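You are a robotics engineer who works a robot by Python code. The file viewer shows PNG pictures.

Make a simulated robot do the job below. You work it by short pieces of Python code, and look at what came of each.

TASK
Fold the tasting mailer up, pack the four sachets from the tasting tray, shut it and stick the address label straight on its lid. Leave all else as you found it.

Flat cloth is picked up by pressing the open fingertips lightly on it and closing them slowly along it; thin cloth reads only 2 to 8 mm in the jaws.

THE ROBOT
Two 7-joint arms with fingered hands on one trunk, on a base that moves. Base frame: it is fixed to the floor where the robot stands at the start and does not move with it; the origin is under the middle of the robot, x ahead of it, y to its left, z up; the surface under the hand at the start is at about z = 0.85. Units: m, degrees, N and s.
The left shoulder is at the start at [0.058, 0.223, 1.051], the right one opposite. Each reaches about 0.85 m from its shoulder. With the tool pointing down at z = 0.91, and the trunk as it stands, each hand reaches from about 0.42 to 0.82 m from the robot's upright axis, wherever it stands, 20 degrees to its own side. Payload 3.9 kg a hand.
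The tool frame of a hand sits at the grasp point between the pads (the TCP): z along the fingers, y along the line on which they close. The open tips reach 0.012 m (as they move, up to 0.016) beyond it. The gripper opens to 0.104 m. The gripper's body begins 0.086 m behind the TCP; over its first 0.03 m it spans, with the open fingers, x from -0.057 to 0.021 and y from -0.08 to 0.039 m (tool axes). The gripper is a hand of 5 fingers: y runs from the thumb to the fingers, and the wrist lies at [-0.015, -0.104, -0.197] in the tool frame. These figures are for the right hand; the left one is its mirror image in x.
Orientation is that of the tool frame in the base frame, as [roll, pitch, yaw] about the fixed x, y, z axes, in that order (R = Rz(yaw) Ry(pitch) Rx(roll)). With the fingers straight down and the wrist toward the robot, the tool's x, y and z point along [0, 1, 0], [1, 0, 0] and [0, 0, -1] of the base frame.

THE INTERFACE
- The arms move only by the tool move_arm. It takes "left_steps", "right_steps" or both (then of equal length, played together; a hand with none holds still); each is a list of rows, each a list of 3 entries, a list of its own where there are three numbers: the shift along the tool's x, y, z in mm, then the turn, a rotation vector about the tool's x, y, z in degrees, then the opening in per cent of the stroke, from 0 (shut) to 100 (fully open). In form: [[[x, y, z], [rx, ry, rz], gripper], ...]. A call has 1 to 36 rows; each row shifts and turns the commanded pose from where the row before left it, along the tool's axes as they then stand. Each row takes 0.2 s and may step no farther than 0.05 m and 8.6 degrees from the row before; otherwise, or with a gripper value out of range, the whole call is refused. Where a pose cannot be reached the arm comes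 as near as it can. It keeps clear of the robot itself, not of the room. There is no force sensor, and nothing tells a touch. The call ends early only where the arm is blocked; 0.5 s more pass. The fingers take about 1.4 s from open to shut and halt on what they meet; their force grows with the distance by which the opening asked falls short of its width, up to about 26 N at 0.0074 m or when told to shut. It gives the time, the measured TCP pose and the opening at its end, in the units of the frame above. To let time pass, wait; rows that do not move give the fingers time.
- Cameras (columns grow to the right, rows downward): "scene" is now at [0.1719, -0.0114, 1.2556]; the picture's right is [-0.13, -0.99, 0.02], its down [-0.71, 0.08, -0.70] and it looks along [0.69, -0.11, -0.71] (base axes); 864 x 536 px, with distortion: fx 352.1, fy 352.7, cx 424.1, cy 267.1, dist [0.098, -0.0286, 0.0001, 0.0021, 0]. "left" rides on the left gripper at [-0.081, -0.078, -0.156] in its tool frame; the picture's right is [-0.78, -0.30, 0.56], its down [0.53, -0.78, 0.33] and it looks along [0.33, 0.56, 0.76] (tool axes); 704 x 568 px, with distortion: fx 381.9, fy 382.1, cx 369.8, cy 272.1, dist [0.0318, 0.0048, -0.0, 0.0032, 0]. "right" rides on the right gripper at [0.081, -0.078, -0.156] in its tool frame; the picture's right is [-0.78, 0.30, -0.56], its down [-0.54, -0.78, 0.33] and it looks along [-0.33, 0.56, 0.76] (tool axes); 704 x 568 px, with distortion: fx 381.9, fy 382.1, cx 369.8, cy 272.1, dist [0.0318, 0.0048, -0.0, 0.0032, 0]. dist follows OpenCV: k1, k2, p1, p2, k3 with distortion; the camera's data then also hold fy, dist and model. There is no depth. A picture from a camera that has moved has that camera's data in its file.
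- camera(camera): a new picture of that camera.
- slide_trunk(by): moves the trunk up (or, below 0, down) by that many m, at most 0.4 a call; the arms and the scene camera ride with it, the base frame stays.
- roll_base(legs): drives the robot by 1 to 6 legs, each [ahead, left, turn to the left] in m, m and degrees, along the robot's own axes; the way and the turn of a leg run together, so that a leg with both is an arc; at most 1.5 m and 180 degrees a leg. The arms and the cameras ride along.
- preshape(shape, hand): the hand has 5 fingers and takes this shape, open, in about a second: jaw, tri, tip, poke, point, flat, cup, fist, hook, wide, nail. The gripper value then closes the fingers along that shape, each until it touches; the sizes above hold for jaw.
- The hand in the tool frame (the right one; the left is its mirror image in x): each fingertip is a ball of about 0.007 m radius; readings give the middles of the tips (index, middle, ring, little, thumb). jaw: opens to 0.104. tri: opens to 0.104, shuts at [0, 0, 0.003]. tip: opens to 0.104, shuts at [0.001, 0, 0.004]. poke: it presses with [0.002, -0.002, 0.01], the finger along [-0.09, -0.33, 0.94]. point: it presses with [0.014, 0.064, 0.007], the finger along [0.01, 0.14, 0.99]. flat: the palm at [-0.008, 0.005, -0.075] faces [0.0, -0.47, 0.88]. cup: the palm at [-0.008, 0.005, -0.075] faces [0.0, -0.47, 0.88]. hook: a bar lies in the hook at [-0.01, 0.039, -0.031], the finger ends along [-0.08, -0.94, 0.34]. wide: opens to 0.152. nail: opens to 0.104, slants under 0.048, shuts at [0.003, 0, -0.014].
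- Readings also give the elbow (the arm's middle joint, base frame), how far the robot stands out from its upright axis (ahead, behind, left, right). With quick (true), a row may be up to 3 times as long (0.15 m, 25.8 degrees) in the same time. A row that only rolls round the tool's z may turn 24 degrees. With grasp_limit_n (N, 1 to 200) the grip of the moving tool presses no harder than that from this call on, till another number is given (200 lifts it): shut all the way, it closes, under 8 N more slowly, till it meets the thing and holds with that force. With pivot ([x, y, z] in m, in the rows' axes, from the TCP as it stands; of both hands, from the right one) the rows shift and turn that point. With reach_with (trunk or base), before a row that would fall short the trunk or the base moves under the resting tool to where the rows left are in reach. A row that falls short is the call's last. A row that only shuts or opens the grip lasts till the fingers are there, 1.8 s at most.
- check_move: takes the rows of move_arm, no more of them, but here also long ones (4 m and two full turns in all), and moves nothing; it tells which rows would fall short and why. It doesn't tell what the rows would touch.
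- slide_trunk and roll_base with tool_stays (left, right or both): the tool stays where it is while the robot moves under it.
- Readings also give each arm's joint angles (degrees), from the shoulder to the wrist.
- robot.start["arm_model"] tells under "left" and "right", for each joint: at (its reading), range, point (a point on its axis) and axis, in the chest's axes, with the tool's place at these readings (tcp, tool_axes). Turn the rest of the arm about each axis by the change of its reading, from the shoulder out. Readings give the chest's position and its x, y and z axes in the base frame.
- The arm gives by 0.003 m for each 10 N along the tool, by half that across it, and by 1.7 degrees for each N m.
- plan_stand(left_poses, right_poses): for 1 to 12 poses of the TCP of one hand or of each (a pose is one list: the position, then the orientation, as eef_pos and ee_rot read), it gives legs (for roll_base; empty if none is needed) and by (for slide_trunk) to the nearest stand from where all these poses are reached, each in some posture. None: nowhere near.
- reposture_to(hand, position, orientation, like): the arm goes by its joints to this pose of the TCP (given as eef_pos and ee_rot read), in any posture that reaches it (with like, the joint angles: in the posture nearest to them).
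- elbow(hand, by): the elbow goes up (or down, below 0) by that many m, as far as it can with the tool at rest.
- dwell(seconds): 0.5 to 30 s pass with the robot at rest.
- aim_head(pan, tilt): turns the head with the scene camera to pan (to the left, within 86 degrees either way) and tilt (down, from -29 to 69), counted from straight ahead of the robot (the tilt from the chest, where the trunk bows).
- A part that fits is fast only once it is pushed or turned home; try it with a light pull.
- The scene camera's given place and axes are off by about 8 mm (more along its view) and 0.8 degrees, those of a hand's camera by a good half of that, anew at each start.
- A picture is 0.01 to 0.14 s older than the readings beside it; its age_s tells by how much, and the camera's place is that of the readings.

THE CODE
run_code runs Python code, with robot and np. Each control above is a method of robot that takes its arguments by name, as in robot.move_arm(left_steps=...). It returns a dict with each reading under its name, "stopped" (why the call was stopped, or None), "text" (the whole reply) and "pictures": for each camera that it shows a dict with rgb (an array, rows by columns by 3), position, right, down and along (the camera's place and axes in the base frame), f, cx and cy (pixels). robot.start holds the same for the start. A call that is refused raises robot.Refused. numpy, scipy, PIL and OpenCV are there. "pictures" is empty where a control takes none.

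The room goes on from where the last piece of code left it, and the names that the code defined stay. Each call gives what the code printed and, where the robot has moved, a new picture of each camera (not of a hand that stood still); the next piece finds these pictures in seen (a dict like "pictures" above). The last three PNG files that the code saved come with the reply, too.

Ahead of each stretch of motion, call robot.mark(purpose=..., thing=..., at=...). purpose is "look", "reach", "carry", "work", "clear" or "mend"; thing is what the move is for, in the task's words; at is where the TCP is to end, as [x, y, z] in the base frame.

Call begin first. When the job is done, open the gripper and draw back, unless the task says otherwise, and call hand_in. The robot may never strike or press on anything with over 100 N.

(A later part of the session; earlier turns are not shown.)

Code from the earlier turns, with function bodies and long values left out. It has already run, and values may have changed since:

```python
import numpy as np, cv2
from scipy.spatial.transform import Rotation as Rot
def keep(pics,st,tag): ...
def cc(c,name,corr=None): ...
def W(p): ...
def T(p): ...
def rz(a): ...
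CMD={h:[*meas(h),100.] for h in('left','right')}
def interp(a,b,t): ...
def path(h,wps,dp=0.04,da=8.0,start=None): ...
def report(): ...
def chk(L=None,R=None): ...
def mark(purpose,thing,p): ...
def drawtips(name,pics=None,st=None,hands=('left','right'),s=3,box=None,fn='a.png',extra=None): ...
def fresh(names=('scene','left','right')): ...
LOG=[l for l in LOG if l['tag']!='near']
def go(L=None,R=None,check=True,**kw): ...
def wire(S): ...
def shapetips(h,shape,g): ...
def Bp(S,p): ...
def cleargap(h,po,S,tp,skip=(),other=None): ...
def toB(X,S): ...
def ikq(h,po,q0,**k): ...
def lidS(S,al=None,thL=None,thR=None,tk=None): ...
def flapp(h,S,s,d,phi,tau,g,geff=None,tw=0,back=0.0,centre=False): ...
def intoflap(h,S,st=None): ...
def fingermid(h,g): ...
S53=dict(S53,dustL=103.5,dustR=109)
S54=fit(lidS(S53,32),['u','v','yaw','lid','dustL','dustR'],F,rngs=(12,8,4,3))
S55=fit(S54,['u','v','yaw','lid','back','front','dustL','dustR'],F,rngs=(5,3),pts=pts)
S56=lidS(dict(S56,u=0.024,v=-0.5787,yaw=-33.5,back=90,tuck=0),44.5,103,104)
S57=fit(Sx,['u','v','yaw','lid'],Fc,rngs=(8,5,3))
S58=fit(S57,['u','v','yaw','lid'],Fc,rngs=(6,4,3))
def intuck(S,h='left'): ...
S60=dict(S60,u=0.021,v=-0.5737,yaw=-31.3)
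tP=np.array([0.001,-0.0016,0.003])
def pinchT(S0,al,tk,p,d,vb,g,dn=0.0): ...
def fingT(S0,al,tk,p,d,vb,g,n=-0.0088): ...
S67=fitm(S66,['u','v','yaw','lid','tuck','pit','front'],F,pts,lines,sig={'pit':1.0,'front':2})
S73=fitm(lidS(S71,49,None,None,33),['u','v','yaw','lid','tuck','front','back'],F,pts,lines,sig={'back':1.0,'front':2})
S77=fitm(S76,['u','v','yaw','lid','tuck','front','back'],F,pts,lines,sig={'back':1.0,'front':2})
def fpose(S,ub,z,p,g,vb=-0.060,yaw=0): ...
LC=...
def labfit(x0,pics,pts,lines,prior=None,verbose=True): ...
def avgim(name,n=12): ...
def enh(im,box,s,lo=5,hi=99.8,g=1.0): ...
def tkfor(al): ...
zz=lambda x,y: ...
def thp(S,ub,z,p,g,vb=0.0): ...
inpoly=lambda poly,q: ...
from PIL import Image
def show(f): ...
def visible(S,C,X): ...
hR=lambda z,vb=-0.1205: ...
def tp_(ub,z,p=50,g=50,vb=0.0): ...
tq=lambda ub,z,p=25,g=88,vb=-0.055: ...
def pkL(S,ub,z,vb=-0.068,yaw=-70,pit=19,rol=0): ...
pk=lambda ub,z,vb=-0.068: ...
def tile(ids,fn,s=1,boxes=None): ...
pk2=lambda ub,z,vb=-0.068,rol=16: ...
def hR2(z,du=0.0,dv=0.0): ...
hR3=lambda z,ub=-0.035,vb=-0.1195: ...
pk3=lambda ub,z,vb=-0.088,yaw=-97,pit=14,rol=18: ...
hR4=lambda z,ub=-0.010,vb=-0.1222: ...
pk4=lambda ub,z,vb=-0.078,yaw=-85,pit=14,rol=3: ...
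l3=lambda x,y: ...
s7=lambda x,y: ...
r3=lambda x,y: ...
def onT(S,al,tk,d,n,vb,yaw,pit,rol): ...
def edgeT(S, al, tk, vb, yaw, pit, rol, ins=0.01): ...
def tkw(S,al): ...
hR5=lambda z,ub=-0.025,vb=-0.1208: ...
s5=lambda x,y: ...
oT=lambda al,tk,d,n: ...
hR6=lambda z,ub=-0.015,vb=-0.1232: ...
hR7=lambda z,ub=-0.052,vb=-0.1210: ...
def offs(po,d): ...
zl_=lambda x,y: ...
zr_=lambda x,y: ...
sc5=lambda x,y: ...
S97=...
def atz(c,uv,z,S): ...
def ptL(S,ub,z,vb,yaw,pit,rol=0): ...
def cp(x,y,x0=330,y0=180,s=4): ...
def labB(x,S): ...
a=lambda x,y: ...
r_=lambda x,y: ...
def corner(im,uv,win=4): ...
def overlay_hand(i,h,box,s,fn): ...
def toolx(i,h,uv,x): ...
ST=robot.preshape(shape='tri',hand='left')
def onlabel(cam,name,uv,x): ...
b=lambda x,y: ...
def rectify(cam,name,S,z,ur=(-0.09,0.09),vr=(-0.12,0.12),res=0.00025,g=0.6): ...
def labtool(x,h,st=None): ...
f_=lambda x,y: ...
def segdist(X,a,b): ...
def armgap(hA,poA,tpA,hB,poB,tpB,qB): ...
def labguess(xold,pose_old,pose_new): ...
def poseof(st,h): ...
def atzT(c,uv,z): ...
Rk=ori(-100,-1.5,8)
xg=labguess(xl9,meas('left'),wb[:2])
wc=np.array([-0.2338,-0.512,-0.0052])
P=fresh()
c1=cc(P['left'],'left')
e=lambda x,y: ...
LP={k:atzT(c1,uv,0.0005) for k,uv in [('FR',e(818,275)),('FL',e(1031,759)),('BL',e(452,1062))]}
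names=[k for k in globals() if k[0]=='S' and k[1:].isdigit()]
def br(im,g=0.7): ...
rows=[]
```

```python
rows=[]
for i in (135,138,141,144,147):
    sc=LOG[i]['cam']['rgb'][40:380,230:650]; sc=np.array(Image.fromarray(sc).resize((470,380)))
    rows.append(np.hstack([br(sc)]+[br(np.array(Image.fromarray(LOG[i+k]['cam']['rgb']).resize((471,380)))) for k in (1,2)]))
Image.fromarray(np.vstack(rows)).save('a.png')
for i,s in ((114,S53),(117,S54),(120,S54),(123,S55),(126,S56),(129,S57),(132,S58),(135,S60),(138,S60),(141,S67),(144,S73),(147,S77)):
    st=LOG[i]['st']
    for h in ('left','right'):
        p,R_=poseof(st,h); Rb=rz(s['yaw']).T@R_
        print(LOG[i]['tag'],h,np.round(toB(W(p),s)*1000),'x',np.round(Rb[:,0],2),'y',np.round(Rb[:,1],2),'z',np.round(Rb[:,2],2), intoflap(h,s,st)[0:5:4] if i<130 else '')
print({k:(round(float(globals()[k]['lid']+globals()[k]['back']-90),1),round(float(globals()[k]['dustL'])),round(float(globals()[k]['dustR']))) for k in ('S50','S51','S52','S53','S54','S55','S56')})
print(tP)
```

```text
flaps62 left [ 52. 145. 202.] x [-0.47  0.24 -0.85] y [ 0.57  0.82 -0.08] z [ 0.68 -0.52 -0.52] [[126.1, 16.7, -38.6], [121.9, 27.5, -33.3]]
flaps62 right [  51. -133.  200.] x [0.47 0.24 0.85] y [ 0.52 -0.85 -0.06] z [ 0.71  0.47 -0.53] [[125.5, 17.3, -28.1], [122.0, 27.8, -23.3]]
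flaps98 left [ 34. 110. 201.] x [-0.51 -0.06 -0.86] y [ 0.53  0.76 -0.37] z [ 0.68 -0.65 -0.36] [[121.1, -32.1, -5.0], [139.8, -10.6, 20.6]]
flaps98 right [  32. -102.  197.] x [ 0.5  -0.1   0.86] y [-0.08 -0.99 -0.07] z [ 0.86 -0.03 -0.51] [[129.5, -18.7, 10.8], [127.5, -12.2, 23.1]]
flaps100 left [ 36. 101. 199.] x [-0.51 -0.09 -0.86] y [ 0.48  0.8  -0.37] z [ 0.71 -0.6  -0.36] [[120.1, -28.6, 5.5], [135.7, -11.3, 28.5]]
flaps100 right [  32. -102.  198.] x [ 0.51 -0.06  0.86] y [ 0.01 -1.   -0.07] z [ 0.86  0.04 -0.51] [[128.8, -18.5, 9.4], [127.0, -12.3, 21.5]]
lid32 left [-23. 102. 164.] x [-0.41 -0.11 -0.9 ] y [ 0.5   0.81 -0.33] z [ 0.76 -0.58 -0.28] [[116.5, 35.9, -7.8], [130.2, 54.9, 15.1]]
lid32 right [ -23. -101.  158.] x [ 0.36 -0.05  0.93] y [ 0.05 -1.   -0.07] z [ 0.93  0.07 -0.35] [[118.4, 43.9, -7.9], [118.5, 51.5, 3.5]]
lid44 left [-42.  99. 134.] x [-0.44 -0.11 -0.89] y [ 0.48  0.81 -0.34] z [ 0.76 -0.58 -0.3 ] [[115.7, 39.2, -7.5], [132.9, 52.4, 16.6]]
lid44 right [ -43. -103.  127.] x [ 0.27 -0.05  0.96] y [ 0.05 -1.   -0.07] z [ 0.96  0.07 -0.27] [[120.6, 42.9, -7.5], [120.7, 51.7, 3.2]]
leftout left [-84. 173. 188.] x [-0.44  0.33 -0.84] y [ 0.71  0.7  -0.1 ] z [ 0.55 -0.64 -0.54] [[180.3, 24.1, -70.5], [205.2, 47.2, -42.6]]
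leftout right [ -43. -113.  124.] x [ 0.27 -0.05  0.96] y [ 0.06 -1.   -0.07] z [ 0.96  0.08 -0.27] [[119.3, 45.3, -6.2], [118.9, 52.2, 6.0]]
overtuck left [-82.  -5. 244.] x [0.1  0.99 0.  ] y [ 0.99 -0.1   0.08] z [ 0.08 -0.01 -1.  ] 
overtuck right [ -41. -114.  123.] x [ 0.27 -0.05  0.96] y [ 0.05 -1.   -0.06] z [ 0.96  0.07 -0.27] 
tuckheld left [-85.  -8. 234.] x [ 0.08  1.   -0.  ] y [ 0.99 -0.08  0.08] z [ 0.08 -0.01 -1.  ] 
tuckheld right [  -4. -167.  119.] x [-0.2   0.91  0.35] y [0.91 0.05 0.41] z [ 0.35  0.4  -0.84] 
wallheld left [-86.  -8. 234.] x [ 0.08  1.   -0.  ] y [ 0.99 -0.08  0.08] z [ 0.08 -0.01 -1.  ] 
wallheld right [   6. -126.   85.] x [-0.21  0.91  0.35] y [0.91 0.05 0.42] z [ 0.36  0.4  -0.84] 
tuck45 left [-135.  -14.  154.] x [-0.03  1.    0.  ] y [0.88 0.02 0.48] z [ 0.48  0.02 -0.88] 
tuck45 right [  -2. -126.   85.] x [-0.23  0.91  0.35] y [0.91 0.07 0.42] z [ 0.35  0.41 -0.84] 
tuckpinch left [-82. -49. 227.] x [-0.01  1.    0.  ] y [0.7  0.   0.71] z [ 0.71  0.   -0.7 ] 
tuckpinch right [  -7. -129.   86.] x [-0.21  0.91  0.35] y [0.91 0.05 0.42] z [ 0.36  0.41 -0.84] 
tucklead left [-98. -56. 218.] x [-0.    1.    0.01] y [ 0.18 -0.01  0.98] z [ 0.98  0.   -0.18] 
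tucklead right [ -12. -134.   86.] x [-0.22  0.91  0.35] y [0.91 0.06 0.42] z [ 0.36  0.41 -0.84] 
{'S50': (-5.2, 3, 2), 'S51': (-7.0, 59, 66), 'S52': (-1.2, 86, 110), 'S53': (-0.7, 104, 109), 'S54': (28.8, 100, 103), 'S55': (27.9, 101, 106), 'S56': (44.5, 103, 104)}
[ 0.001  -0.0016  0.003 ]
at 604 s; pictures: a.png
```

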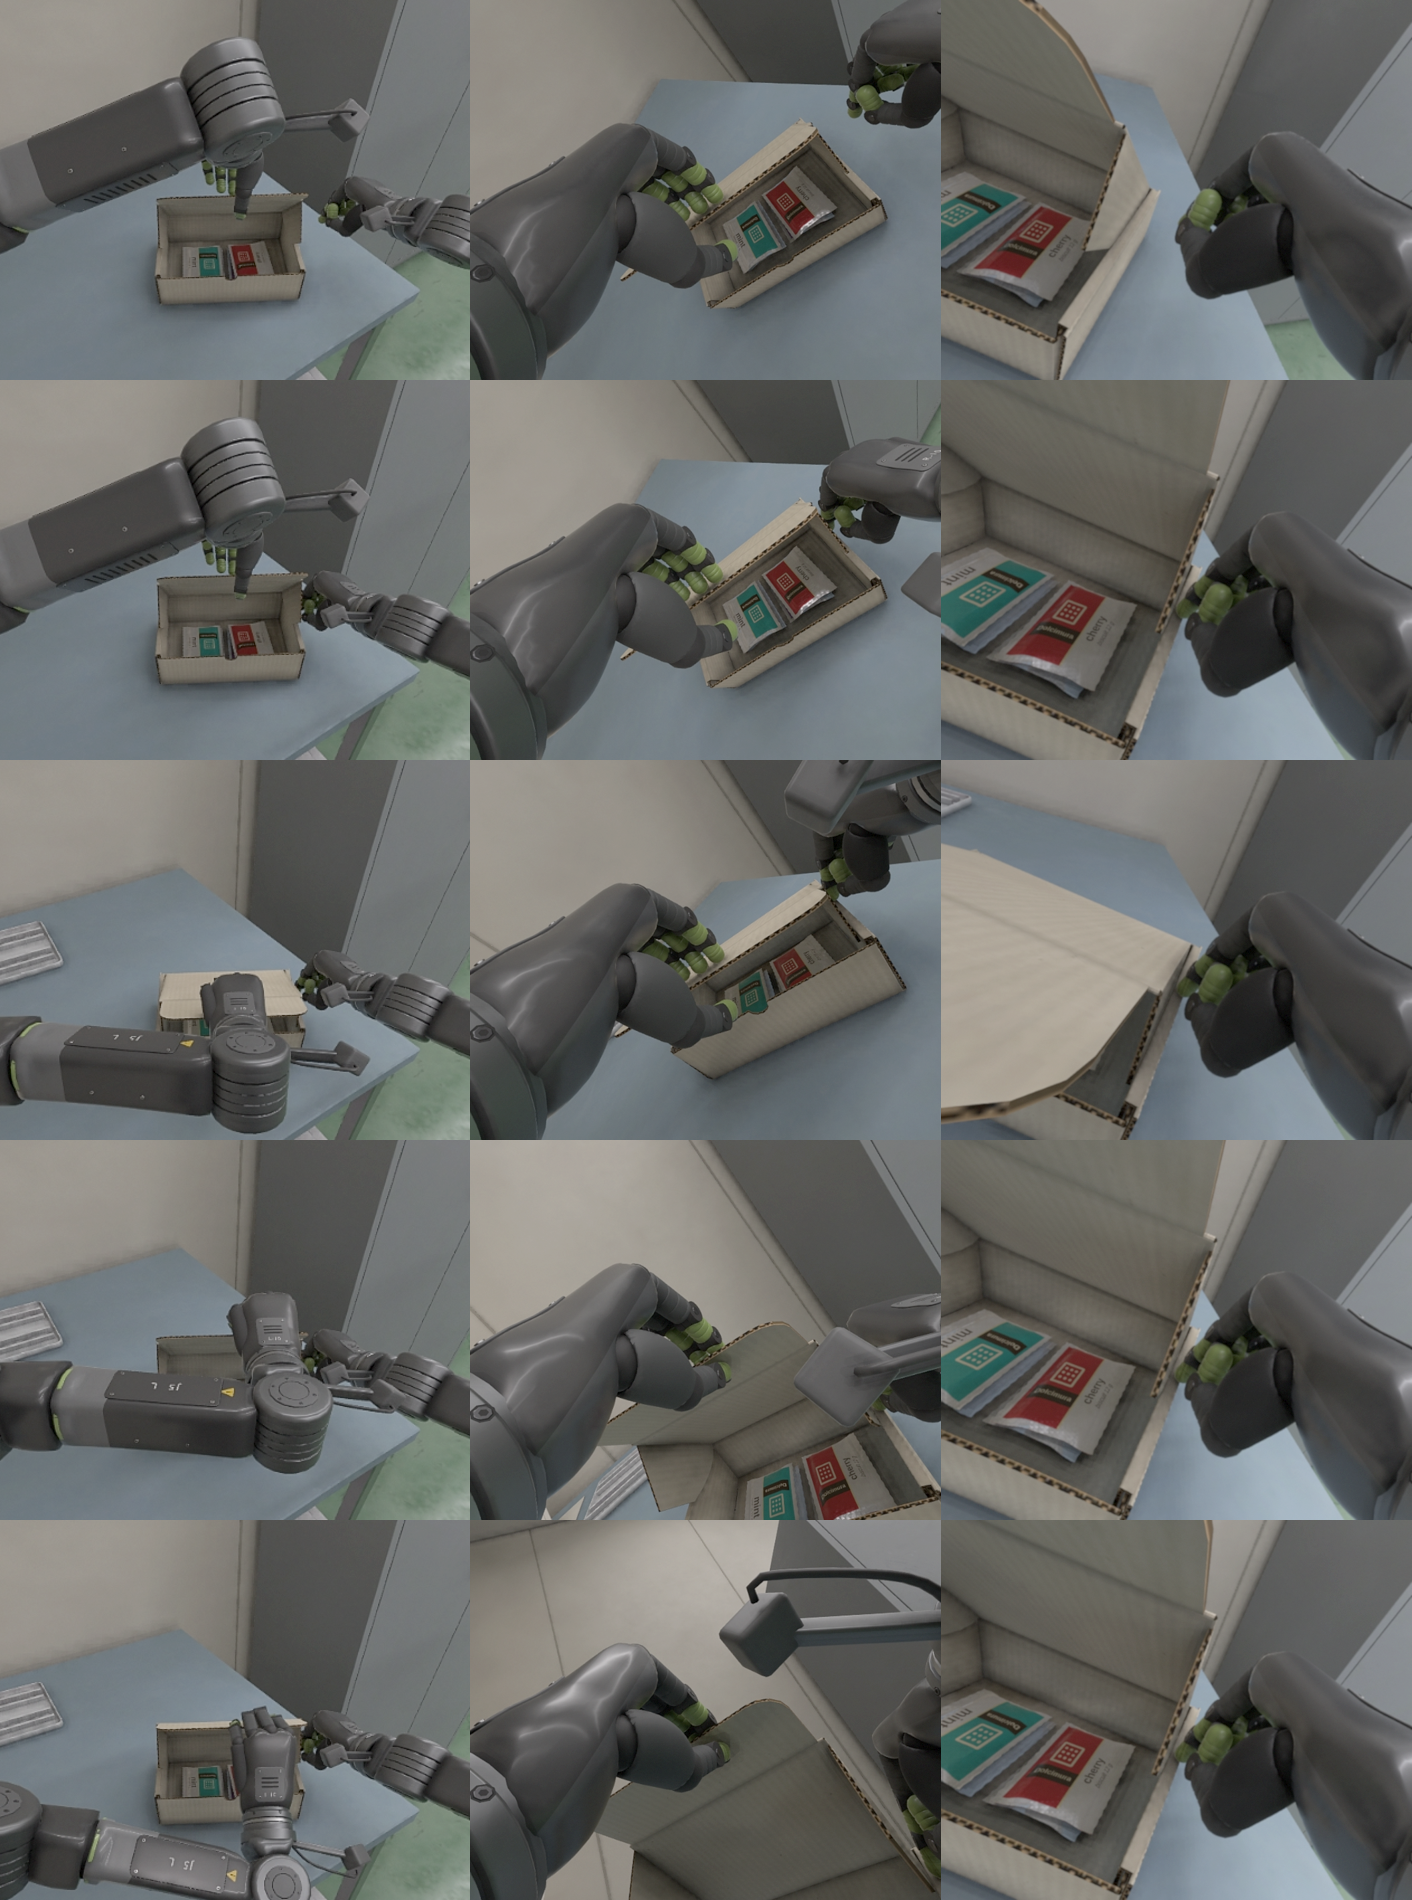

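```python
P=fresh()
Sx=dict(S97)
def desc(po,S):
    Rb=rz(S['yaw']).T@po[1]; return 'p %s x %s z %s'%(np.round(toB(W(po[0]),S)*1000).astype(int).tolist(),np.round(Rb[:,0],2).tolist(),np.round(Rb[:,2],2).tolist())
for phi in (-55,55):
    for tau in (-15,15):
        print(phi,tau,desc(flapp('right',lidS(Sx,0,103,103),0.12,0.05,phi,tau,0),Sx))
drawtips('scene',pics=P,s=5,box=(310,120,570,330),fn='a.png',extra=wire(S97))
drawtips('right',pics=P,s=2,box=(0,0,704,568),fn='b.png',extra=wire(S97))
```

```text
-55 -15 p [36, -101, 195] x [-0.8, 0.18, 0.57] z [0.48, -0.38, 0.79]
-55 15 p [33, -102, 191] x [-0.8, 0.18, 0.57] z [0.6, 0.13, 0.79]
55 -15 p [40, -102, 197] x [0.8, -0.18, 0.57] z [0.48, -0.38, -0.79]
55 15 p [37, -103, 201] x [0.8, -0.18, 0.57] z [0.6, 0.13, -0.79]
at 604 s; pictures: a.png, b.png
```

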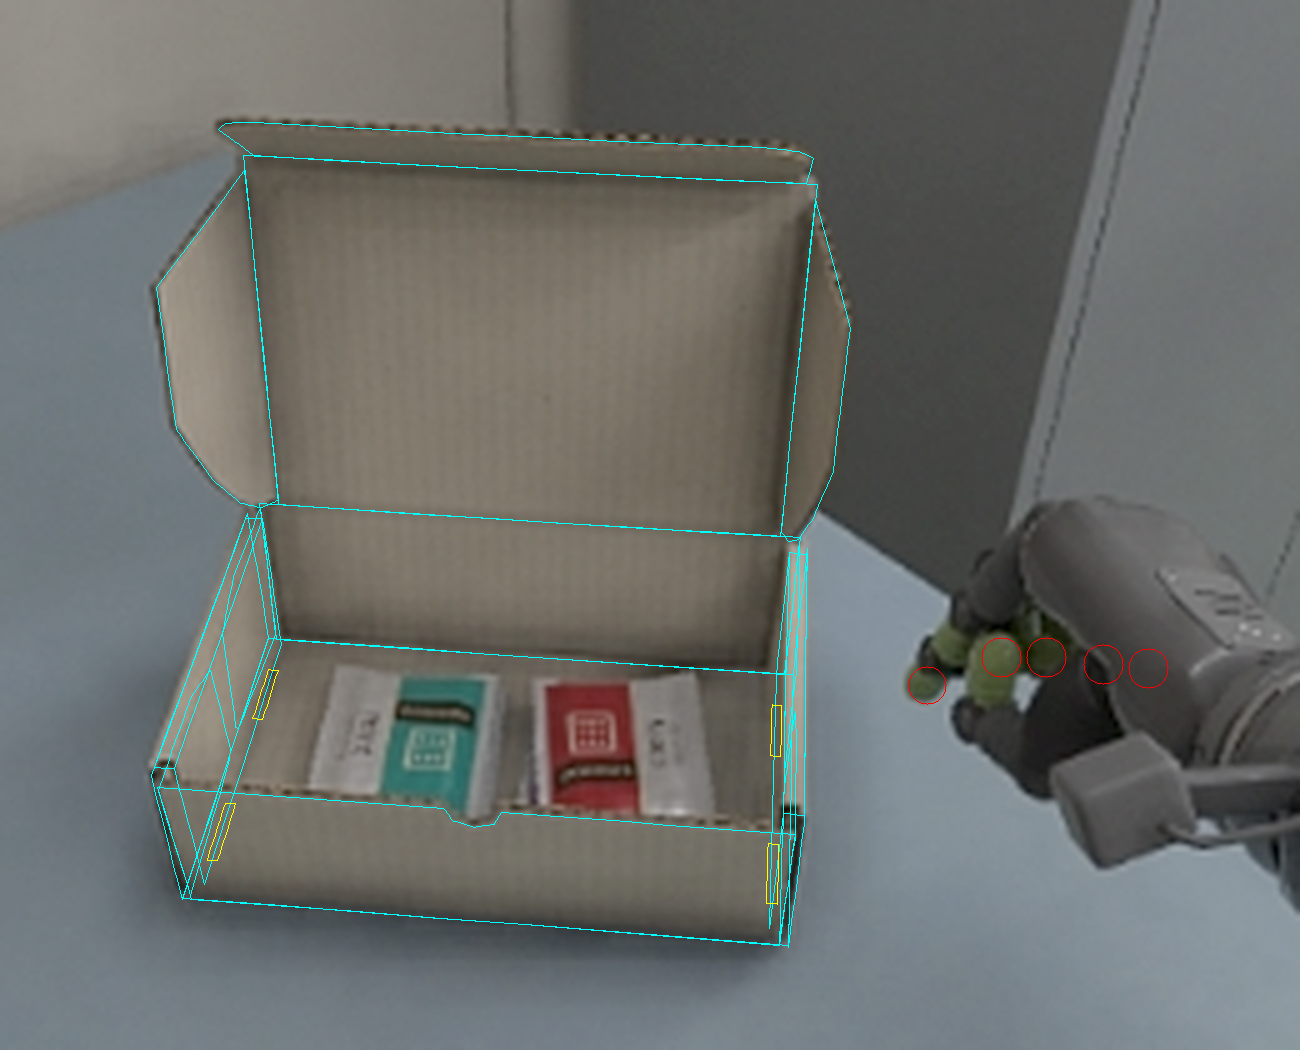

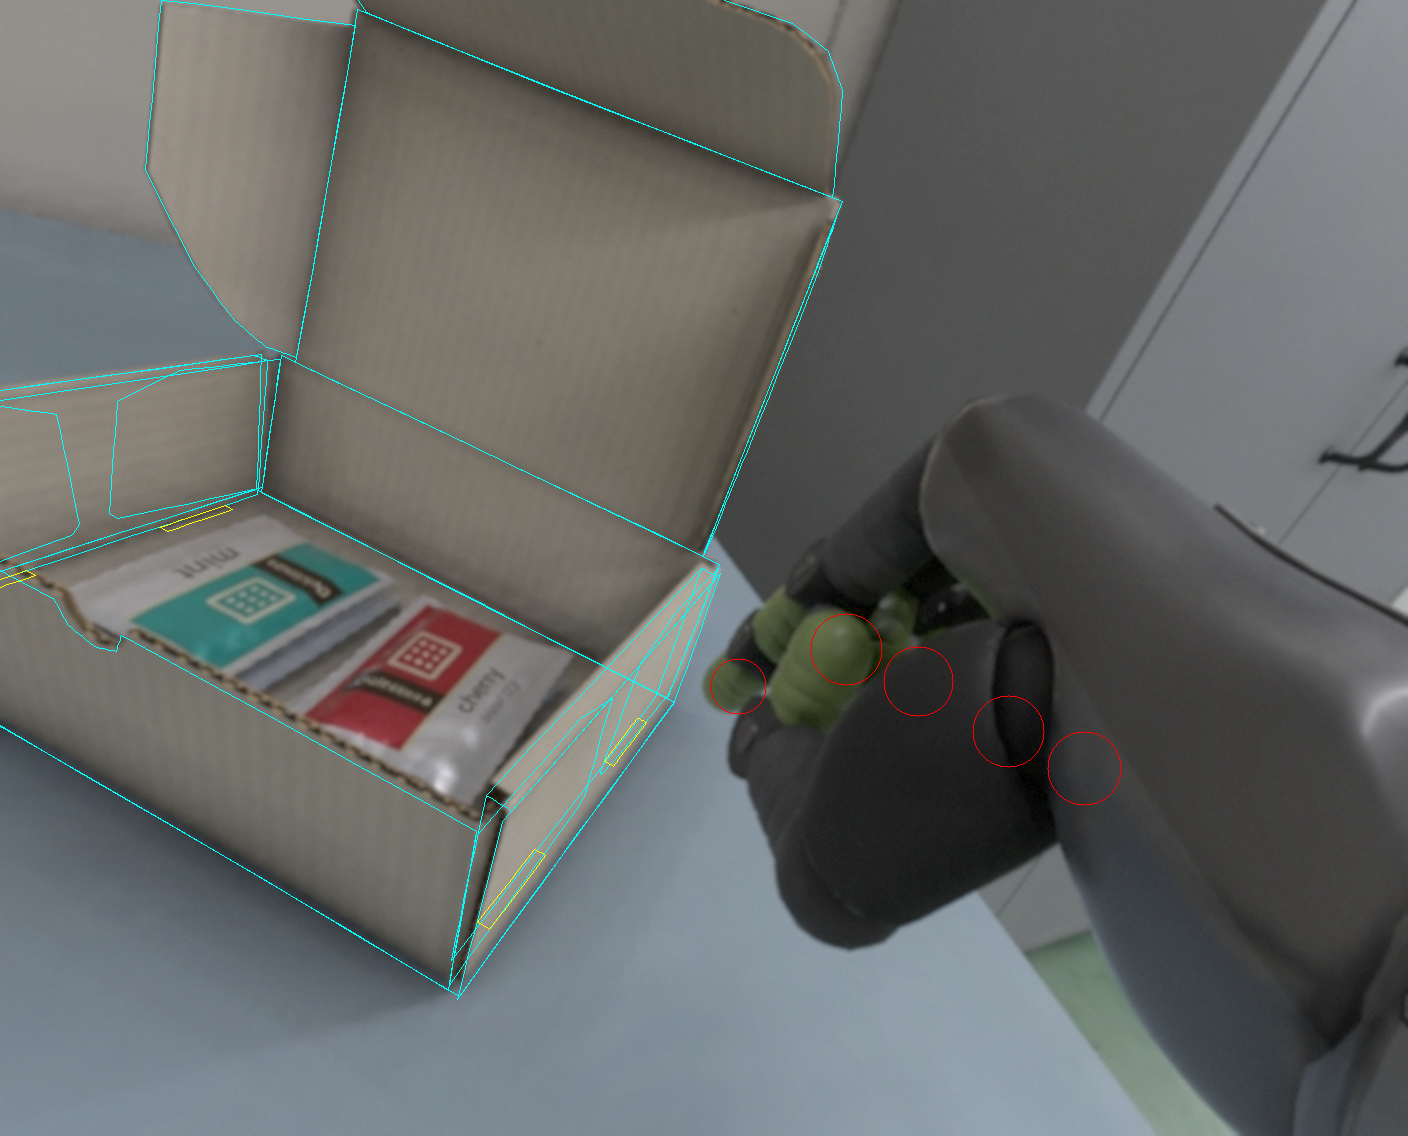

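```python
Sx=dict(S97); d=rz(S97['yaw'])@np.array([0.0012,0,0]); Sx['u']+=d[0]; Sx['v']+=d[1]; Sx['tuck']=63
def stt(al,thL,thR,back=None,S0=None,tk=None):
    s=dict(Sx if S0 is None else S0); s['back']=back if back is not None else np.interp(al,[-8.7,10,45],[83.8,87,88.5]); return lidS(s,al,thL,thR,tk)
def tritips(h,g):
    t=shapetips(h,'jaw',g); sg=1 if h=='left' else -1
    t[0,0]=-sg*0.0085; t[1,0]=sg*0.009; t[2]=[sg*0.025,-0.0075,-0.056]; t[3]=[sg*0.037,-0.008,-0.062]; return t
seq=[(-8.7,72,77),(-5,103,104),(15,103,104),(30,102,103),(45,100,102)]
skR=[('index3','dustR'),('middle3','dustR'),('thumb3','dustR'),('ring3','dustR'),('little3','dustR')]
for phis,tau,s_,d_ in [((55,55,55,55,58),18,0.118,0.05),((42,42,48,54,60),18,0.12,0.05),((50,50,52,56,60),22,0.118,0.05)]:
    print('RIGHT',phis,tau); q=[52,26,-45,96,5,-74,124]
    for (al,a,b_),phi in zip(seq,phis):
        s=stt(al,a,b_); po=flapp('right',s,s_,d_,phi,tau,0); k=ikq('right',po,q); q=k[0]
        print('  ',al,desc(po,Sx),np.round(k[0]).astype(int).tolist(),round(k[1],4),round(k[4]),'el z',round(k[2][2],2),cleargap('right',po,s,'jaw',skip=skR))
skL=[('index3','dustL'),('middle3','dustL')]
for phis,taus in [((40,40,48,54,60),(25,45,45,45,45)),((45,45,50,55,60),(25,40,40,40,40))]:
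    print('LEFT',phis,taus); q=[48,19,-36,95,2,-75,115]
    for (al,a,b_),phi,tau in zip(seq,phis,taus):
        s=stt(al,a,b_); po=flapp('left',s,0.118,0.045,phi,tau,25); k=ikq('left',po,q); q=k[0]
        print('  ',al,desc(po,Sx),np.round(k[0]).astype(int).tolist(),round(k[1],4),round(k[4]),'el z',round(k[2][2],2),cleargap('left',po,s,tritips('left',25),skip=skL))
```

```text
RIGHT (55, 55, 55, 55, 58) 18
   -8.7 p [58, -127, 205] x [0.88, 0.18, 0.45] z [0.34, 0.42, -0.84] [85, 12, -69, 61, 45, -93, 129] 0.0016 22 el z 0.33 (6, 'thumb2|dustR')
   -5 p [47, -102, 203] x [0.84, -0.2, 0.5] z [0.53, 0.17, -0.83] [84, -4, -66, 45, 31, -106, 150] 0.0043 9 el z 0.33 (6, 'thumb2|dustR')
   15 p [2, -102, 182] x [0.62, -0.2, 0.76] z [0.79, 0.17, -0.6] [64, 3, -59, 79, 1, -112, 160] 0.0077 3 el z 0.22 (6, 'thumb2|dustR')
   30 p [-24, -103, 158] x [0.4, -0.18, 0.9] z [0.91, 0.18, -0.37] [45, 1, -52, 89, -30, -104, 157] 0.0096 11 el z 0.13 (6, 'thumb2|dustR')
   45 p [-42, -104, 127] x [0.21, -0.18, 0.96] z [0.96, 0.2, -0.18] [26, -6, -40, 90, -58, -83, 158] 0.0027 14 el z 0.07 (2, 'little2|stripR')
RIGHT (42, 42, 48, 54, 60) 18
   -8.7 p [56, -127, 207] x [0.76, 0.15, 0.64] z [0.52, 0.46, -0.72] [72, 14, -56, 76, 24, -93, 132] 0.001 22 el z 0.27 (5, 'thumb2|dustR')
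   -5 p [46, -102, 205] x [0.71, -0.16, 0.68] z [0.7, 0.13, -0.7] [67, -9, -40, 59, -13, -108, 141] 0.0014 7 el z 0.24 (5, 'thumb2|dustR')
   15 p [1, -102, 184] x [0.52, -0.18, 0.83] z [0.85, 0.15, -0.5] [45, -12, -33, 81, -40, -101, 139] 0.0005 11 el z 0.14 (7, 'thumb2|dustR')
   30 p [-25, -103, 159] x [0.39, -0.18, 0.9] z [0.92, 0.18, -0.36] [34, -10, -36, 89, -49, -93, 145] 0.0004 13 el z 0.1 (7, 'thumb2|dustR')
   45 p [-44, -104, 129] x [0.25, -0.18, 0.95] z [0.96, 0.2, -0.21] [25, -8, -38, 91, -58, -83, 154] 0.0004 15 el z 0.07 (5, 'little2|stripR')
RIGHT (50, 50, 52, 56, 60) 22
   -8.7 p [57, -127, 206] x [0.84, 0.17, 0.52] z [0.38, 0.5, -0.78] [79, 15, -61, 68, 39, -92, 129] 0.004 23 el z 0.3 (5, 'thumb2|dustR')
   -5 p [46, -103, 204] x [0.8, -0.19, 0.58] z [0.6, 0.22, -0.77] [77, -1, -57, 57, 19, -107, 150] 0.0015 8 el z 0.29 (5, 'thumb2|dustR')
   15 p [1, -103, 182] x [0.58, -0.19, 0.79] z [0.81, 0.23, -0.54] [53, -1, -45, 84, -17, -107, 149] 0.0019 8 el z 0.17 (6, 'thumb2|dustR')
   30 p [-24, -104, 158] x [0.42, -0.19, 0.89] z [0.89, 0.25, -0.37] [36, -5, -39, 93, -40, -94, 145] 0.0052 18 el z 0.1 (6, 'thumb2|dustR')
   45 p [-43, -105, 128] x [0.25, -0.18, 0.95] z [0.94, 0.27, -0.19] [23, -6, -37, 94, -55, -79, 153] 0.0004 17 el z 0.06 (3, 'little2|stripR')
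LEFT (40, 40, 48, 54, 60) (25, 45, 45, 45, 45)
   -8.7 p [56, 122, 209] x [-0.72, 0.2, -0.66] z [0.44, -0.62, -0.66] [58, 9, -15, 72, 18, -84, 85] 0.0013 31 el z 0.2 (15, 'index2|dustL')
   -5 p [44, 98, 210] x [-0.69, -0.14, -0.71] z [0.64, -0.57, -0.51] [52, 4, -15, 83, 8, -86, 108] 0.0067 27 el z 0.17 (14, 'thumb3|dustL')
   15 p [-2, 98, 189] x [-0.53, -0.17, -0.83] z [0.73, -0.58, -0.35] [37, 11, -17, 100, 7, -75, 115] 0.0016 34 el z 0.11 (15, 'thumb3|dustL')
   30 p [-29, 99, 165] x [-0.39, -0.17, -0.9] z [0.77, -0.61, -0.22] [25, 11, -15, 107, 4, -60, 114] 0.0014 34 el z 0.07 (16, 'middle2|dustL')
   45 p [-49, 102, 134] x [-0.25, -0.15, -0.96] z [0.77, -0.63, -0.1] [14, 10, -11, 106, 4, -41, 109] 0.0001 33 el z 0.05 (13, 'thumb2|tuck')
LEFT (45, 45, 50, 55, 60) (25, 40, 40, 40, 40)
   -8.7 p [57, 122, 209] x [-0.77, 0.22, -0.6] z [0.38, -0.6, -0.71] [63, 10, -19, 67, 21, -87, 86] 0.0045 28 el z 0.22 (15, 'index2|dustL')
   -5 p [46, 97, 210] x [-0.75, -0.16, -0.64] z [0.62, -0.5, -0.6] [56, 1, -14, 78, 2, -92, 109] 0.0061 23 el z 0.19 (15, 'thumb3|dustL')
   15 p [0, 97, 189] x [-0.55, -0.17, -0.81] z [0.75, -0.52, -0.41] [38, 6, -16, 99, 0, -81, 114] 0.0008 29 el z 0.11 (15, 'middle2|dustL')
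   30 p [-27, 98, 165] x [-0.41, -0.17, -0.9] z [0.8, -0.54, -0.26] [26, 9, -17, 107, -3, -65, 117] 0.0001 32 el z 0.07 (15, 'middle2|dustL')
   45 p [-47, 100, 134] x [-0.25, -0.15, -0.96] z [0.81, -0.57, -0.12] [14, 8, -13, 107, -6, -45, 115] 0.0001 31 el z 0.05 (12, 'thumb2|tuck')
at 604 s; pictures: none, as the robot has not moved
```

```python
print(ST['trunk travel left (down, up)'])
for i in (120,123,126,129): st=LOG[i]['st']; print(LOG[i]['tag'],np.round(T(st['left_elbow']),2),np.round(T(st['right_elbow']),2))
for phis,taus,s_,d_,g in [((40,40,55,68,80),(25,45,45,45,45),0.112,0.045,25),((40,40,55,68,80),(25,50,50,50,50),0.112,0.045,20),((40,42,60,75,88),(25,50,52,55,55),0.112,0.045,20)]:
    print('LEFT',phis,taus); q=[48,19,-36,95,2,-75,115]
    for (al,a,b_),phi,tau in zip(seq,phis,taus):
        s=stt(al,a,b_); po=flapp('left',s,s_,d_,phi,tau,g); k=ikq('left',po,q); q=k[0]
        print('  ',al,desc(po,Sx),np.round(k[0]).astype(int).tolist(),round(k[1],4),round(k[4]),'el',np.round(k[2],2),cleargap('left',po,s,tritips('left',g),skip=skL))
for phis,tau,s_,d_ in [((42,42,50,58,66),22,0.118,0.048),((42,42,50,58,66),28,0.118,0.048)]:
    print('RIGHT',phis,tau); q=[52,26,-45,96,5,-74,124]
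    for (al,a,b_),phi in zip(seq,phis):
        s=stt(al,a,b_); po=flapp('right',s,s_,d_,phi,tau,0); k=ikq('right',po,q); q=k[0]
        print('  ',al,desc(po,Sx),np.round(k[0]).astype(int).tolist(),round(k[1],4),round(k[4]),'el',np.round(k[2],2),'wr',np.round(k[3],2),cleargap('right',po,s,'jaw',skip=skR+[('thumb2','dustR'),('index2','dustR'),('middle2','dustR')]))
```

```text
[-0.324, 0.068]
flaps100 [-0.12 -0.13  0.14] [-0.38 -0.59  0.18]
lid32 [-0.15 -0.08  0.09] [-0.43 -0.59  0.13]
lid44 [-0.16 -0.07  0.08] [-0.46 -0.58  0.1 ]
leftout [-0.1   0.03  0.15] [-0.47 -0.57  0.1 ]
LEFT (40, 40, 55, 68, 80) (25, 45, 45, 45, 45)
   -8.7 p [55, 122, 203] x [-0.72, 0.2, -0.66] z [0.44, -0.62, -0.66] [57, 8, -13, 73, 16, -84, 84] 0.0016 31 el [-0.01 -0.21  0.19] (14, 'thumb2|dustL')
   -5 p [44, 98, 204] x [-0.69, -0.14, -0.71] z [0.64, -0.57, -0.51] [51, 5, -15, 83, 8, -86, 109] 0.0064 28 el [-0.03 -0.21  0.17] (10, 'thumb3|dustL')
   15 p [1, 99, 185] x [-0.62, -0.18, -0.76] z [0.69, -0.6, -0.42] [41, 12, -18, 97, 12, -82, 116] 0.0025 33 el [-0.04 -0.16  0.12] (12, 'thumb3|dustL')
   30 p [-23, 100, 163] x [-0.6, -0.19, -0.78] z [0.68, -0.64, -0.36] [34, 15, -18, 102, 15, -76, 117] 0.0001 38 el [-0.05 -0.12  0.1 ] (8, 'thumb1|tuck')
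   45 p [-41, 103, 135] x [-0.56, -0.17, -0.81] z [0.66, -0.68, -0.32] [26, 16, -15, 105, 17, -68, 112] 0.0005 39 el [-0.07 -0.09  0.08] (2, 'thumb2|tuck')
LEFT (40, 40, 55, 68, 80) (25, 50, 50, 50, 50)
   -8.7 p [56, 124, 202] x [-0.72, 0.2, -0.66] z [0.44, -0.62, -0.66] [58, 10, -16, 72, 19, -83, 86] 0.0074 32 el [ 0.  -0.2  0.2] (9, 'thumb2|dustL')
   -5 p [44, 101, 203] x [-0.69, -0.14, -0.71] z [0.61, -0.64, -0.47] [51, 9, -16, 82, 16, -83, 108] 0.0011 32 el [-0.02 -0.2   0.17] (4, 'thumb3|dustL')
   15 p [1, 102, 184] x [-0.62, -0.18, -0.76] z [0.65, -0.66, -0.37] [41, 15, -18, 96, 20, -77, 115] 0.0018 38 el [-0.03 -0.14  0.13] (6, 'thumb3|dustL')
   30 p [-23, 103, 162] x [-0.6, -0.19, -0.78] z [0.64, -0.7, -0.32] [33, 18, -17, 101, 23, -72, 114] 0.0001 41 el [-0.04 -0.11  0.11] (7, 'thumb3|dustL')
   45 p [-41, 106, 134] x [-0.56, -0.17, -0.81] z [0.62, -0.74, -0.28] [26, 19, -14, 103, 25, -64, 109] 0.0002 41 el [-0.06 -0.08  0.09] (6, 'thumb3|dustL')
LEFT (40, 42, 60, 75, 88) (25, 50, 52, 55, 55)
   -8.7 p [56, 124, 202] x [-0.72, 0.2, -0.66] z [0.44, -0.62, -0.66] [58, 10, -16, 72, 19, -83, 86] 0.0074 32 el [ 0.  -0.2  0.2] (9, 'thumb2|dustL')
   -5 p [44, 101, 203] x [-0.71, -0.15, -0.68] z [0.6, -0.64, -0.48] [53, 10, -18, 81, 19, -84, 110] 0.0055 31 el [-0.01 -0.19  0.18] (4, 'thumb3|dustL')
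   15 p [2, 103, 185] x [-0.69, -0.19, -0.7] z [0.6, -0.7, -0.39] [44, 16, -18, 93, 26, -81, 114] 0.0036 34 el [-0.02 -0.14  0.14] (6, 'thumb3|dustL')
   30 p [-22, 105, 163] x [-0.69, -0.2, -0.7] z [0.55, -0.77, -0.32] [38, 21, -17, 97, 35, -75, 113] 0.0025 40 el [-0.02 -0.1   0.12] (6, 'thumb3|dustL')
   45 p [-40, 107, 136] x [-0.67, -0.17, -0.72] z [0.52, -0.8, -0.29] [32, 25, -18, 98, 40, -67, 110] 0.0001 46 el [-0.03 -0.07  0.11] (5, 'thumb3|dustL')
RIGHT (42, 42, 50, 58, 66) 22
   -8.7 p [58, -127, 205] x [0.76, 0.15, 0.64] z [0.49, 0.52, -0.7] [71, 16, -54, 76, 26, -90, 130] 0.0012 25 el [-0.35 -0.65  0.26] wr [-0.07 -0.63  0.37] (16, 'ring2|dustR')
   -5 p [47, -103, 203] x [0.71, -0.16, 0.68] z [0.7, 0.2, -0.68] [65, -6, -40, 64, -11, -106, 141] 0.0019 9 el [-0.28 -0.55  0.23] wr [-0.   -0.55  0.35] (16, 'ring2|dustR')
   15 p [3, -103, 183] x [0.55, -0.19, 0.81] z [0.83, 0.22, -0.51] [45, -10, -33, 84, -34, -101, 138] 0.0008 13 el [-0.31 -0.5   0.14] wr [-0.06 -0.5   0.3 ] (16, 'ring2|dustR')
   30 p [-23, -104, 159] x [0.45, -0.19, 0.87] z [0.88, 0.25, -0.4] [35, -9, -34, 92, -42, -93, 141] 0.0004 14 el [-0.35 -0.47  0.1 ] wr [-0.09 -0.48  0.25] (11, 'thumb1|tuck')
   45 p [-41, -105, 130] x [0.34, -0.19, 0.92] z [0.91, 0.29, -0.28] [25, -7, -36, 96, -49, -83, 147] 0.0003 16 el [-0.39 -0.45  0.07] wr [-0.12 -0.46  0.2 ] (3, 'thumb1|tuck')
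RIGHT (42, 42, 50, 58, 66) 28
   -8.7 p [58, -128, 206] x [0.76, 0.15, 0.64] z [0.44, 0.61, -0.66] [69, 18, -51, 77, 30, -87, 127] 0.0016 28 el [-0.37 -0.65  0.25] wr [-0.09 -0.65  0.37] (17, 'ring2|dustR')
   -5 p [47, -104, 204] x [0.71, -0.16, 0.68] z [0.7, 0.3, -0.65] [64, -1, -42, 70, -3, -104, 142] 0.0008 11 el [-0.3  -0.57  0.23] wr [-0.02 -0.56  0.36] (17, 'ring2|dustR')
   15 p [2, -104, 183] x [0.55, -0.19, 0.81] z [0.82, 0.32, -0.48] [45, -5, -35, 89, -27, -99, 139] 0.001 16 el [-0.33 -0.52  0.13] wr [-0.08 -0.51  0.3 ] (17, 'ring2|dustR')
   30 p [-23, -105, 159] x [0.45, -0.19, 0.87] z [0.86, 0.35, -0.37] [32, -6, -33, 97, -37, -89, 139] 0.0003 17 el [-0.37 -0.48  0.09] wr [-0.11 -0.49  0.25] (14, 'thumb1|tuck')
   45 p [-42, -106, 130] x [0.34, -0.19, 0.92] z [0.89, 0.38, -0.25] [23, -4, -34, 100, -44, -77, 145] 0.0003 19 el [-0.41 -0.46  0.06] wr [-0.14 -0.47  0.2 ] (6, 'thumb1|tuck')
at 604 s; pictures: none, as the robot has not moved
```

```python
s0=stt(-8.7,72,77)
preR=flapp('right',s0,0.118,0.048,42,20,45,centre=True,back=0.04)
preL=flapp('left',s0,0.112,0.045,40,28,45,geff=30,back=0.035)
print(desc(preR,Sx),cleargap('right',preR,s0,'jaw')); print(desc(preL,Sx),cleargap('left',preL,s0,tritips('left',45)))
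for bk in (0.03,0.02,0.01,0): print(bk,cleargap('right',flapp('right',s0,0.118,0.048,42,20,45,centre=True,back=bk),s0,'jaw'),cleargap('left',flapp('left',s0,0.112,0.045,40,28,45,geff=30,back=bk),s0,tritips('left',45)))
def via(a,b,f,p):
    m=interp(a,b,f); m[0]=np.array(p); return m
cl=CMD['left']; cr_=[CMD['right'][0],CMD['right'][1],100]
print(np.degrees(Rot.from_matrix(cl[1].T@preL[1]).magnitude()),np.degrees(Rot.from_matrix(cr_[1].T@preR[1]).magnitude()))
Lp=path('left',[via(cl,preL,0.2,[-0.2,-0.47,0.10]),via(cl,preL,0.7,Bp(Sx,[-0.09,0.15,0.21])),preL])
Rp=path('right',[via(cr_,preR,0.5,Bp(Sx,[-0.03,-0.175,0.19]))+[len(Lp)//2],preR+[len(Lp)-len(Lp)//2]],start=cr_)
print(len(Lp),len(Rp)); q=np.array(ST['left_joint angles'],float); q2=np.array(ST['right_joint angles'],float)
for a,b_ in zip(Lp,Rp):
    k=ikq('left',a,q); q=k[0]; k2=ikq('right',b_,q2); q2=k2[0]
    print(np.round(q).astype(int).tolist(),np.round(k[2],2),cleargap('left',a,s0,tritips('left',a[2])),'|',np.round(q2).astype(int).tolist(),cleargap('right',b_,s0,'jaw'),armgap('left',a,tritips('left',a[2]),'right',b_,'jaw',q2)[0][0])
chk(L=Lp,R=Rp)
```

```text
p [38, -146, 233] x [0.76, 0.15, 0.64] z [0.5, 0.49, -0.71] (29, 'thumb3|dustR')
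p [39, 144, 227] x [-0.72, 0.2, -0.66] z [0.41, -0.66, -0.64] (23, 'middle3|dustL')
0.03 (23, 'thumb3|dustR') (21, 'middle3|dustL')
0.02 (19, 'thumb3|dustR') (16, 'middle3|dustL')
0.01 (18, 'thumb3|dustR') (12, 'middle3|dustL')
0 (16, 'thumb2|dustR') (7, 'middle3|dustL')
126.61511612813487 85.01123169338187
19 19
[67, 14, -91, 118, 35, -75, 51] [ 0.02 -0.21  0.23] (162, 'little1|front') | [24, 24, -21, 111, 23, -52, 37] (39, 'index3|dustR') 79
[70, 17, -91, 122, 36, -75, 59] [ 0.03 -0.2   0.25] (163, 'middle2|front') | [26, 26, -23, 112, 19, -55, 45] (41, 'index3|dustR') 80
[73, 20, -92, 126, 36, -75, 67] [ 0.04 -0.19  0.26] (158, 'middle2|front') | [28, 26, -25, 112, 16, -58, 53] (43, 'index3|dustR') 84
[76, 22, -91, 130, 37, -76, 74] [ 0.05 -0.17  0.28] (156, 'middle2|front') | [31, 27, -27, 113, 14, -61, 60] (46, 'index3|dustR') 90
[75, 29, -88, 130, 39, -74, 75] [ 0.06 -0.14  0.28] (136, 'middle2|front') | [33, 27, -29, 113, 13, -65, 67] (49, 'index3|dustR') 105
[73, 35, -84, 130, 41, -72, 75] [ 0.07 -0.1   0.28] (120, 'middle2|front') | [35, 28, -31, 113, 12, -68, 73] (52, 'index3|dustR') 116
[72, 40, -80, 129, 44, -69, 75] [ 0.07 -0.08  0.28] (106, 'middle3|front') | [38, 28, -32, 112, 11, -72, 78] (55, 'index3|dustR') 127
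[72, 44, -76, 127, 47, -67, 75] [ 0.07 -0.05  0.28] (95, 'middle3|front') | [40, 27, -34, 112, 11, -76, 83] (58, 'index3|dustR') 139
[71, 48, -73, 124, 51, -65, 75] [ 0.07 -0.03  0.29] (89, 'middle3|front') | [43, 28, -36, 111, 12, -80, 89] (61, 'index3|dustR') 153
[71, 51, -71, 121, 54, -64, 76] [ 0.07 -0.01  0.29] (87, 'middle3|front') | [46, 27, -37, 110, 12, -83, 93] (59, 'index3|dustR') 165
[71, 53, -69, 118, 58, -62, 76] [0.07 0.   0.3 ] (89, 'middle3|front') | [49, 26, -39, 107, 12, -85, 97] (56, 'index3|dustR') 180
[72, 55, -67, 113, 61, -61, 77] [0.07 0.01 0.3 ] (95, 'middle3|stripL') | [51, 25, -40, 105, 13, -88, 101] (53, 'index3|dustR') 200
[73, 56, -66, 109, 64, -61, 77] [0.07 0.01 0.3 ] (99, 'index2|dustL') | [54, 24, -42, 103, 14, -90, 106] (50, 'index3|dustR') 222
[74, 56, -65, 103, 67, -60, 78] [0.07 0.02 0.31] (88, 'index2|dustL') | [59, 25, -47, 100, 18, -91, 113] (48, 'index3|dustR') 248
[75, 53, -65, 99, 65, -62, 85] [ 0.07 -0.    0.31] (68, 'index3|dustL') | [63, 25, -51, 97, 21, -92, 118] (45, 'index3|dustR') 246
[76, 49, -65, 94, 63, -63, 91] [ 0.08 -0.03  0.31] (48, 'index3|dustL') | [68, 25, -55, 94, 25, -92, 124] (39, 'thumb3|dustR') 244
[76, 45, -64, 88, 62, -64, 97] [ 0.08 -0.05  0.31] (30, 'index3|dustL') | [71, 24, -58, 91, 28, -93, 129] (33, 'thumb3|dustR') 234
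[77, 40, -63, 82, 60, -66, 102] [ 0.08 -0.07  0.3 ] (21, 'index3|dustL') | [75, 24, -62, 87, 32, -93, 133] (29, 'thumb3|dustR') 227
[77, 36, -62, 75, 58, -67, 107] [ 0.08 -0.1   0.3 ] (23, 'middle3|dustL') | [79, 23, -65, 83, 37, -93, 138] (29, 'thumb3|dustR') 222
every row is in reach
left fingertips at the last pose, as now bent (base frame): [[0.622, -0.597, 1.059], [0.62, -0.584, 1.047], [0.59, -0.519, 1.099], [0.59, -0.507, 1.094], [0.523, -0.564, 1.097]]
right fingertips at the last pose, as now bent (base frame): [[0.309, -0.69, 1.084], [0.274, -0.666, 1.113], [0.264, -0.652, 1.109], [0.256, -0.641, 1.107], [0.284, -0.678, 1.118]]
at 604 s; pictures: scene
```

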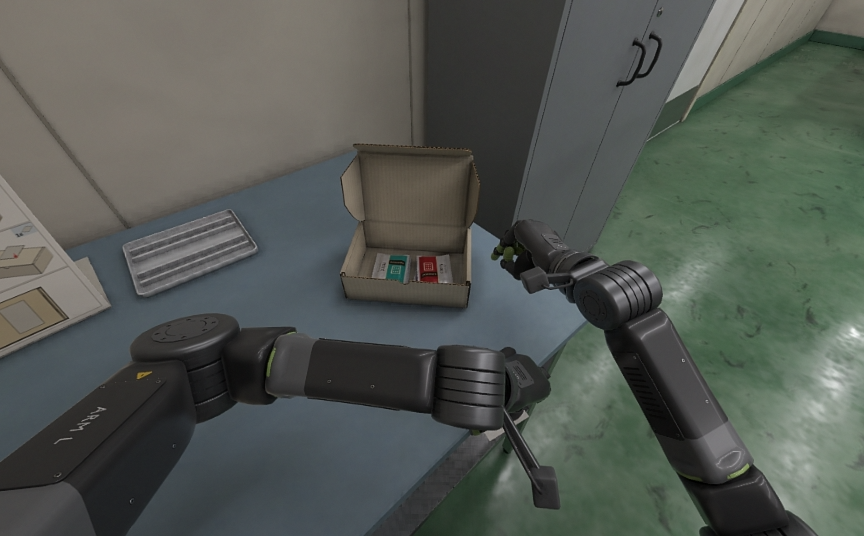

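```python
atR=flapp('right',s0,0.118,0.048,42,20,35,centre=True,back=0.0)
atL=flapp('left',s0,0.112,0.045,40,28,42,geff=30,back=0.0)
mark('reach','tasting mailer',atR[0])
ST=robot.preshape(shape='jaw',hand='right'); CMD['right'][2]=100
Lp=path('left',[via(cl,preL,0.2,[-0.2,-0.47,0.10]),via(cl,preL,0.7,Bp(Sx,[-0.09,0.15,0.21])),preL,atL+[3]])
Rp=path('right',[via(cr_,preR,0.5,Bp(Sx,[-0.03,-0.175,0.19]))+[9],preR+[10],atR+[3]])
go(L=Lp,R=Rp,quiet=True); report()
P=fresh(); keep(P,ST,'astride2')
drawtips('left',pics=P,s=2,fn='a.png',extra=wire(s0))
drawtips('right',pics=P,s=2,fn='b.png',extra=wire(s0))
print(intoflap('left',s0),intoflap('right',s0))
```

```text
left tri p [ 0.2209 -0.5546  0.2056] err mm [-0.6 -1.8  1.3] rot [-0.   0.  -0.1] w 0.0421 elbow [ 0.06 -0.14  0.25] q [68.1, 26.3, -46.0, 72.9, 44.9, -73.0, 102.3]
   tips tool [[-8.6, 29.1, 4.2], [7.9, 29.4, 3.7], [25.0, -7.4, -54.6], [35.9, -7.8, -61.6], [-0.2, -30.2, 2.5]]
   tips bench [[249.7, -560.6, 197.2], [244.2, -549.3, 186.5], [215.9, -498.1, 226.7], [213.0, -485.8, 224.1], [192.8, -559.5, 216.0]]
right jaw p [ 0.046  -0.7273  0.2058] err mm [ 0.4 -0.2  0.8] rot [0.1 0.  0.3] w 0.0357 elbow [-0.34 -0.63  0.23] q [65.5, 10.9, -43.6, 77.0, 15.5, -95.0, 123.6]
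   tips tool [[6.5, 25.0, 3.5], [-10.9, 24.8, 3.3], [-27.0, 25.7, 0.3], [-42.7, 28.1, -11.6], [1.0, -25.4, 2.9]]
   tips bench [[44.2, -752.6, 199.9], [33.2, -744.6, 189.1], [20.7, -738.1, 180.8], [1.6, -732.9, 178.5], [57.2, -705.1, 212.0]]
[[119.7, 34.1, -14.0], [107.3, 45.0, -14.5], [138.4, 108.6, -9.3], [134.2, 120.5, -12.3], [132.2, 61.9, 37.6]] [[122.0, 37.9, -25.5], [109.2, 49.7, -25.3], [99.0, 62.4, -27.1], [94.2, 80.6, -33.4], [130.0, 54.7, 21.7]]
at 611 s; pictures: scene, right, left, a.png, b.png
```

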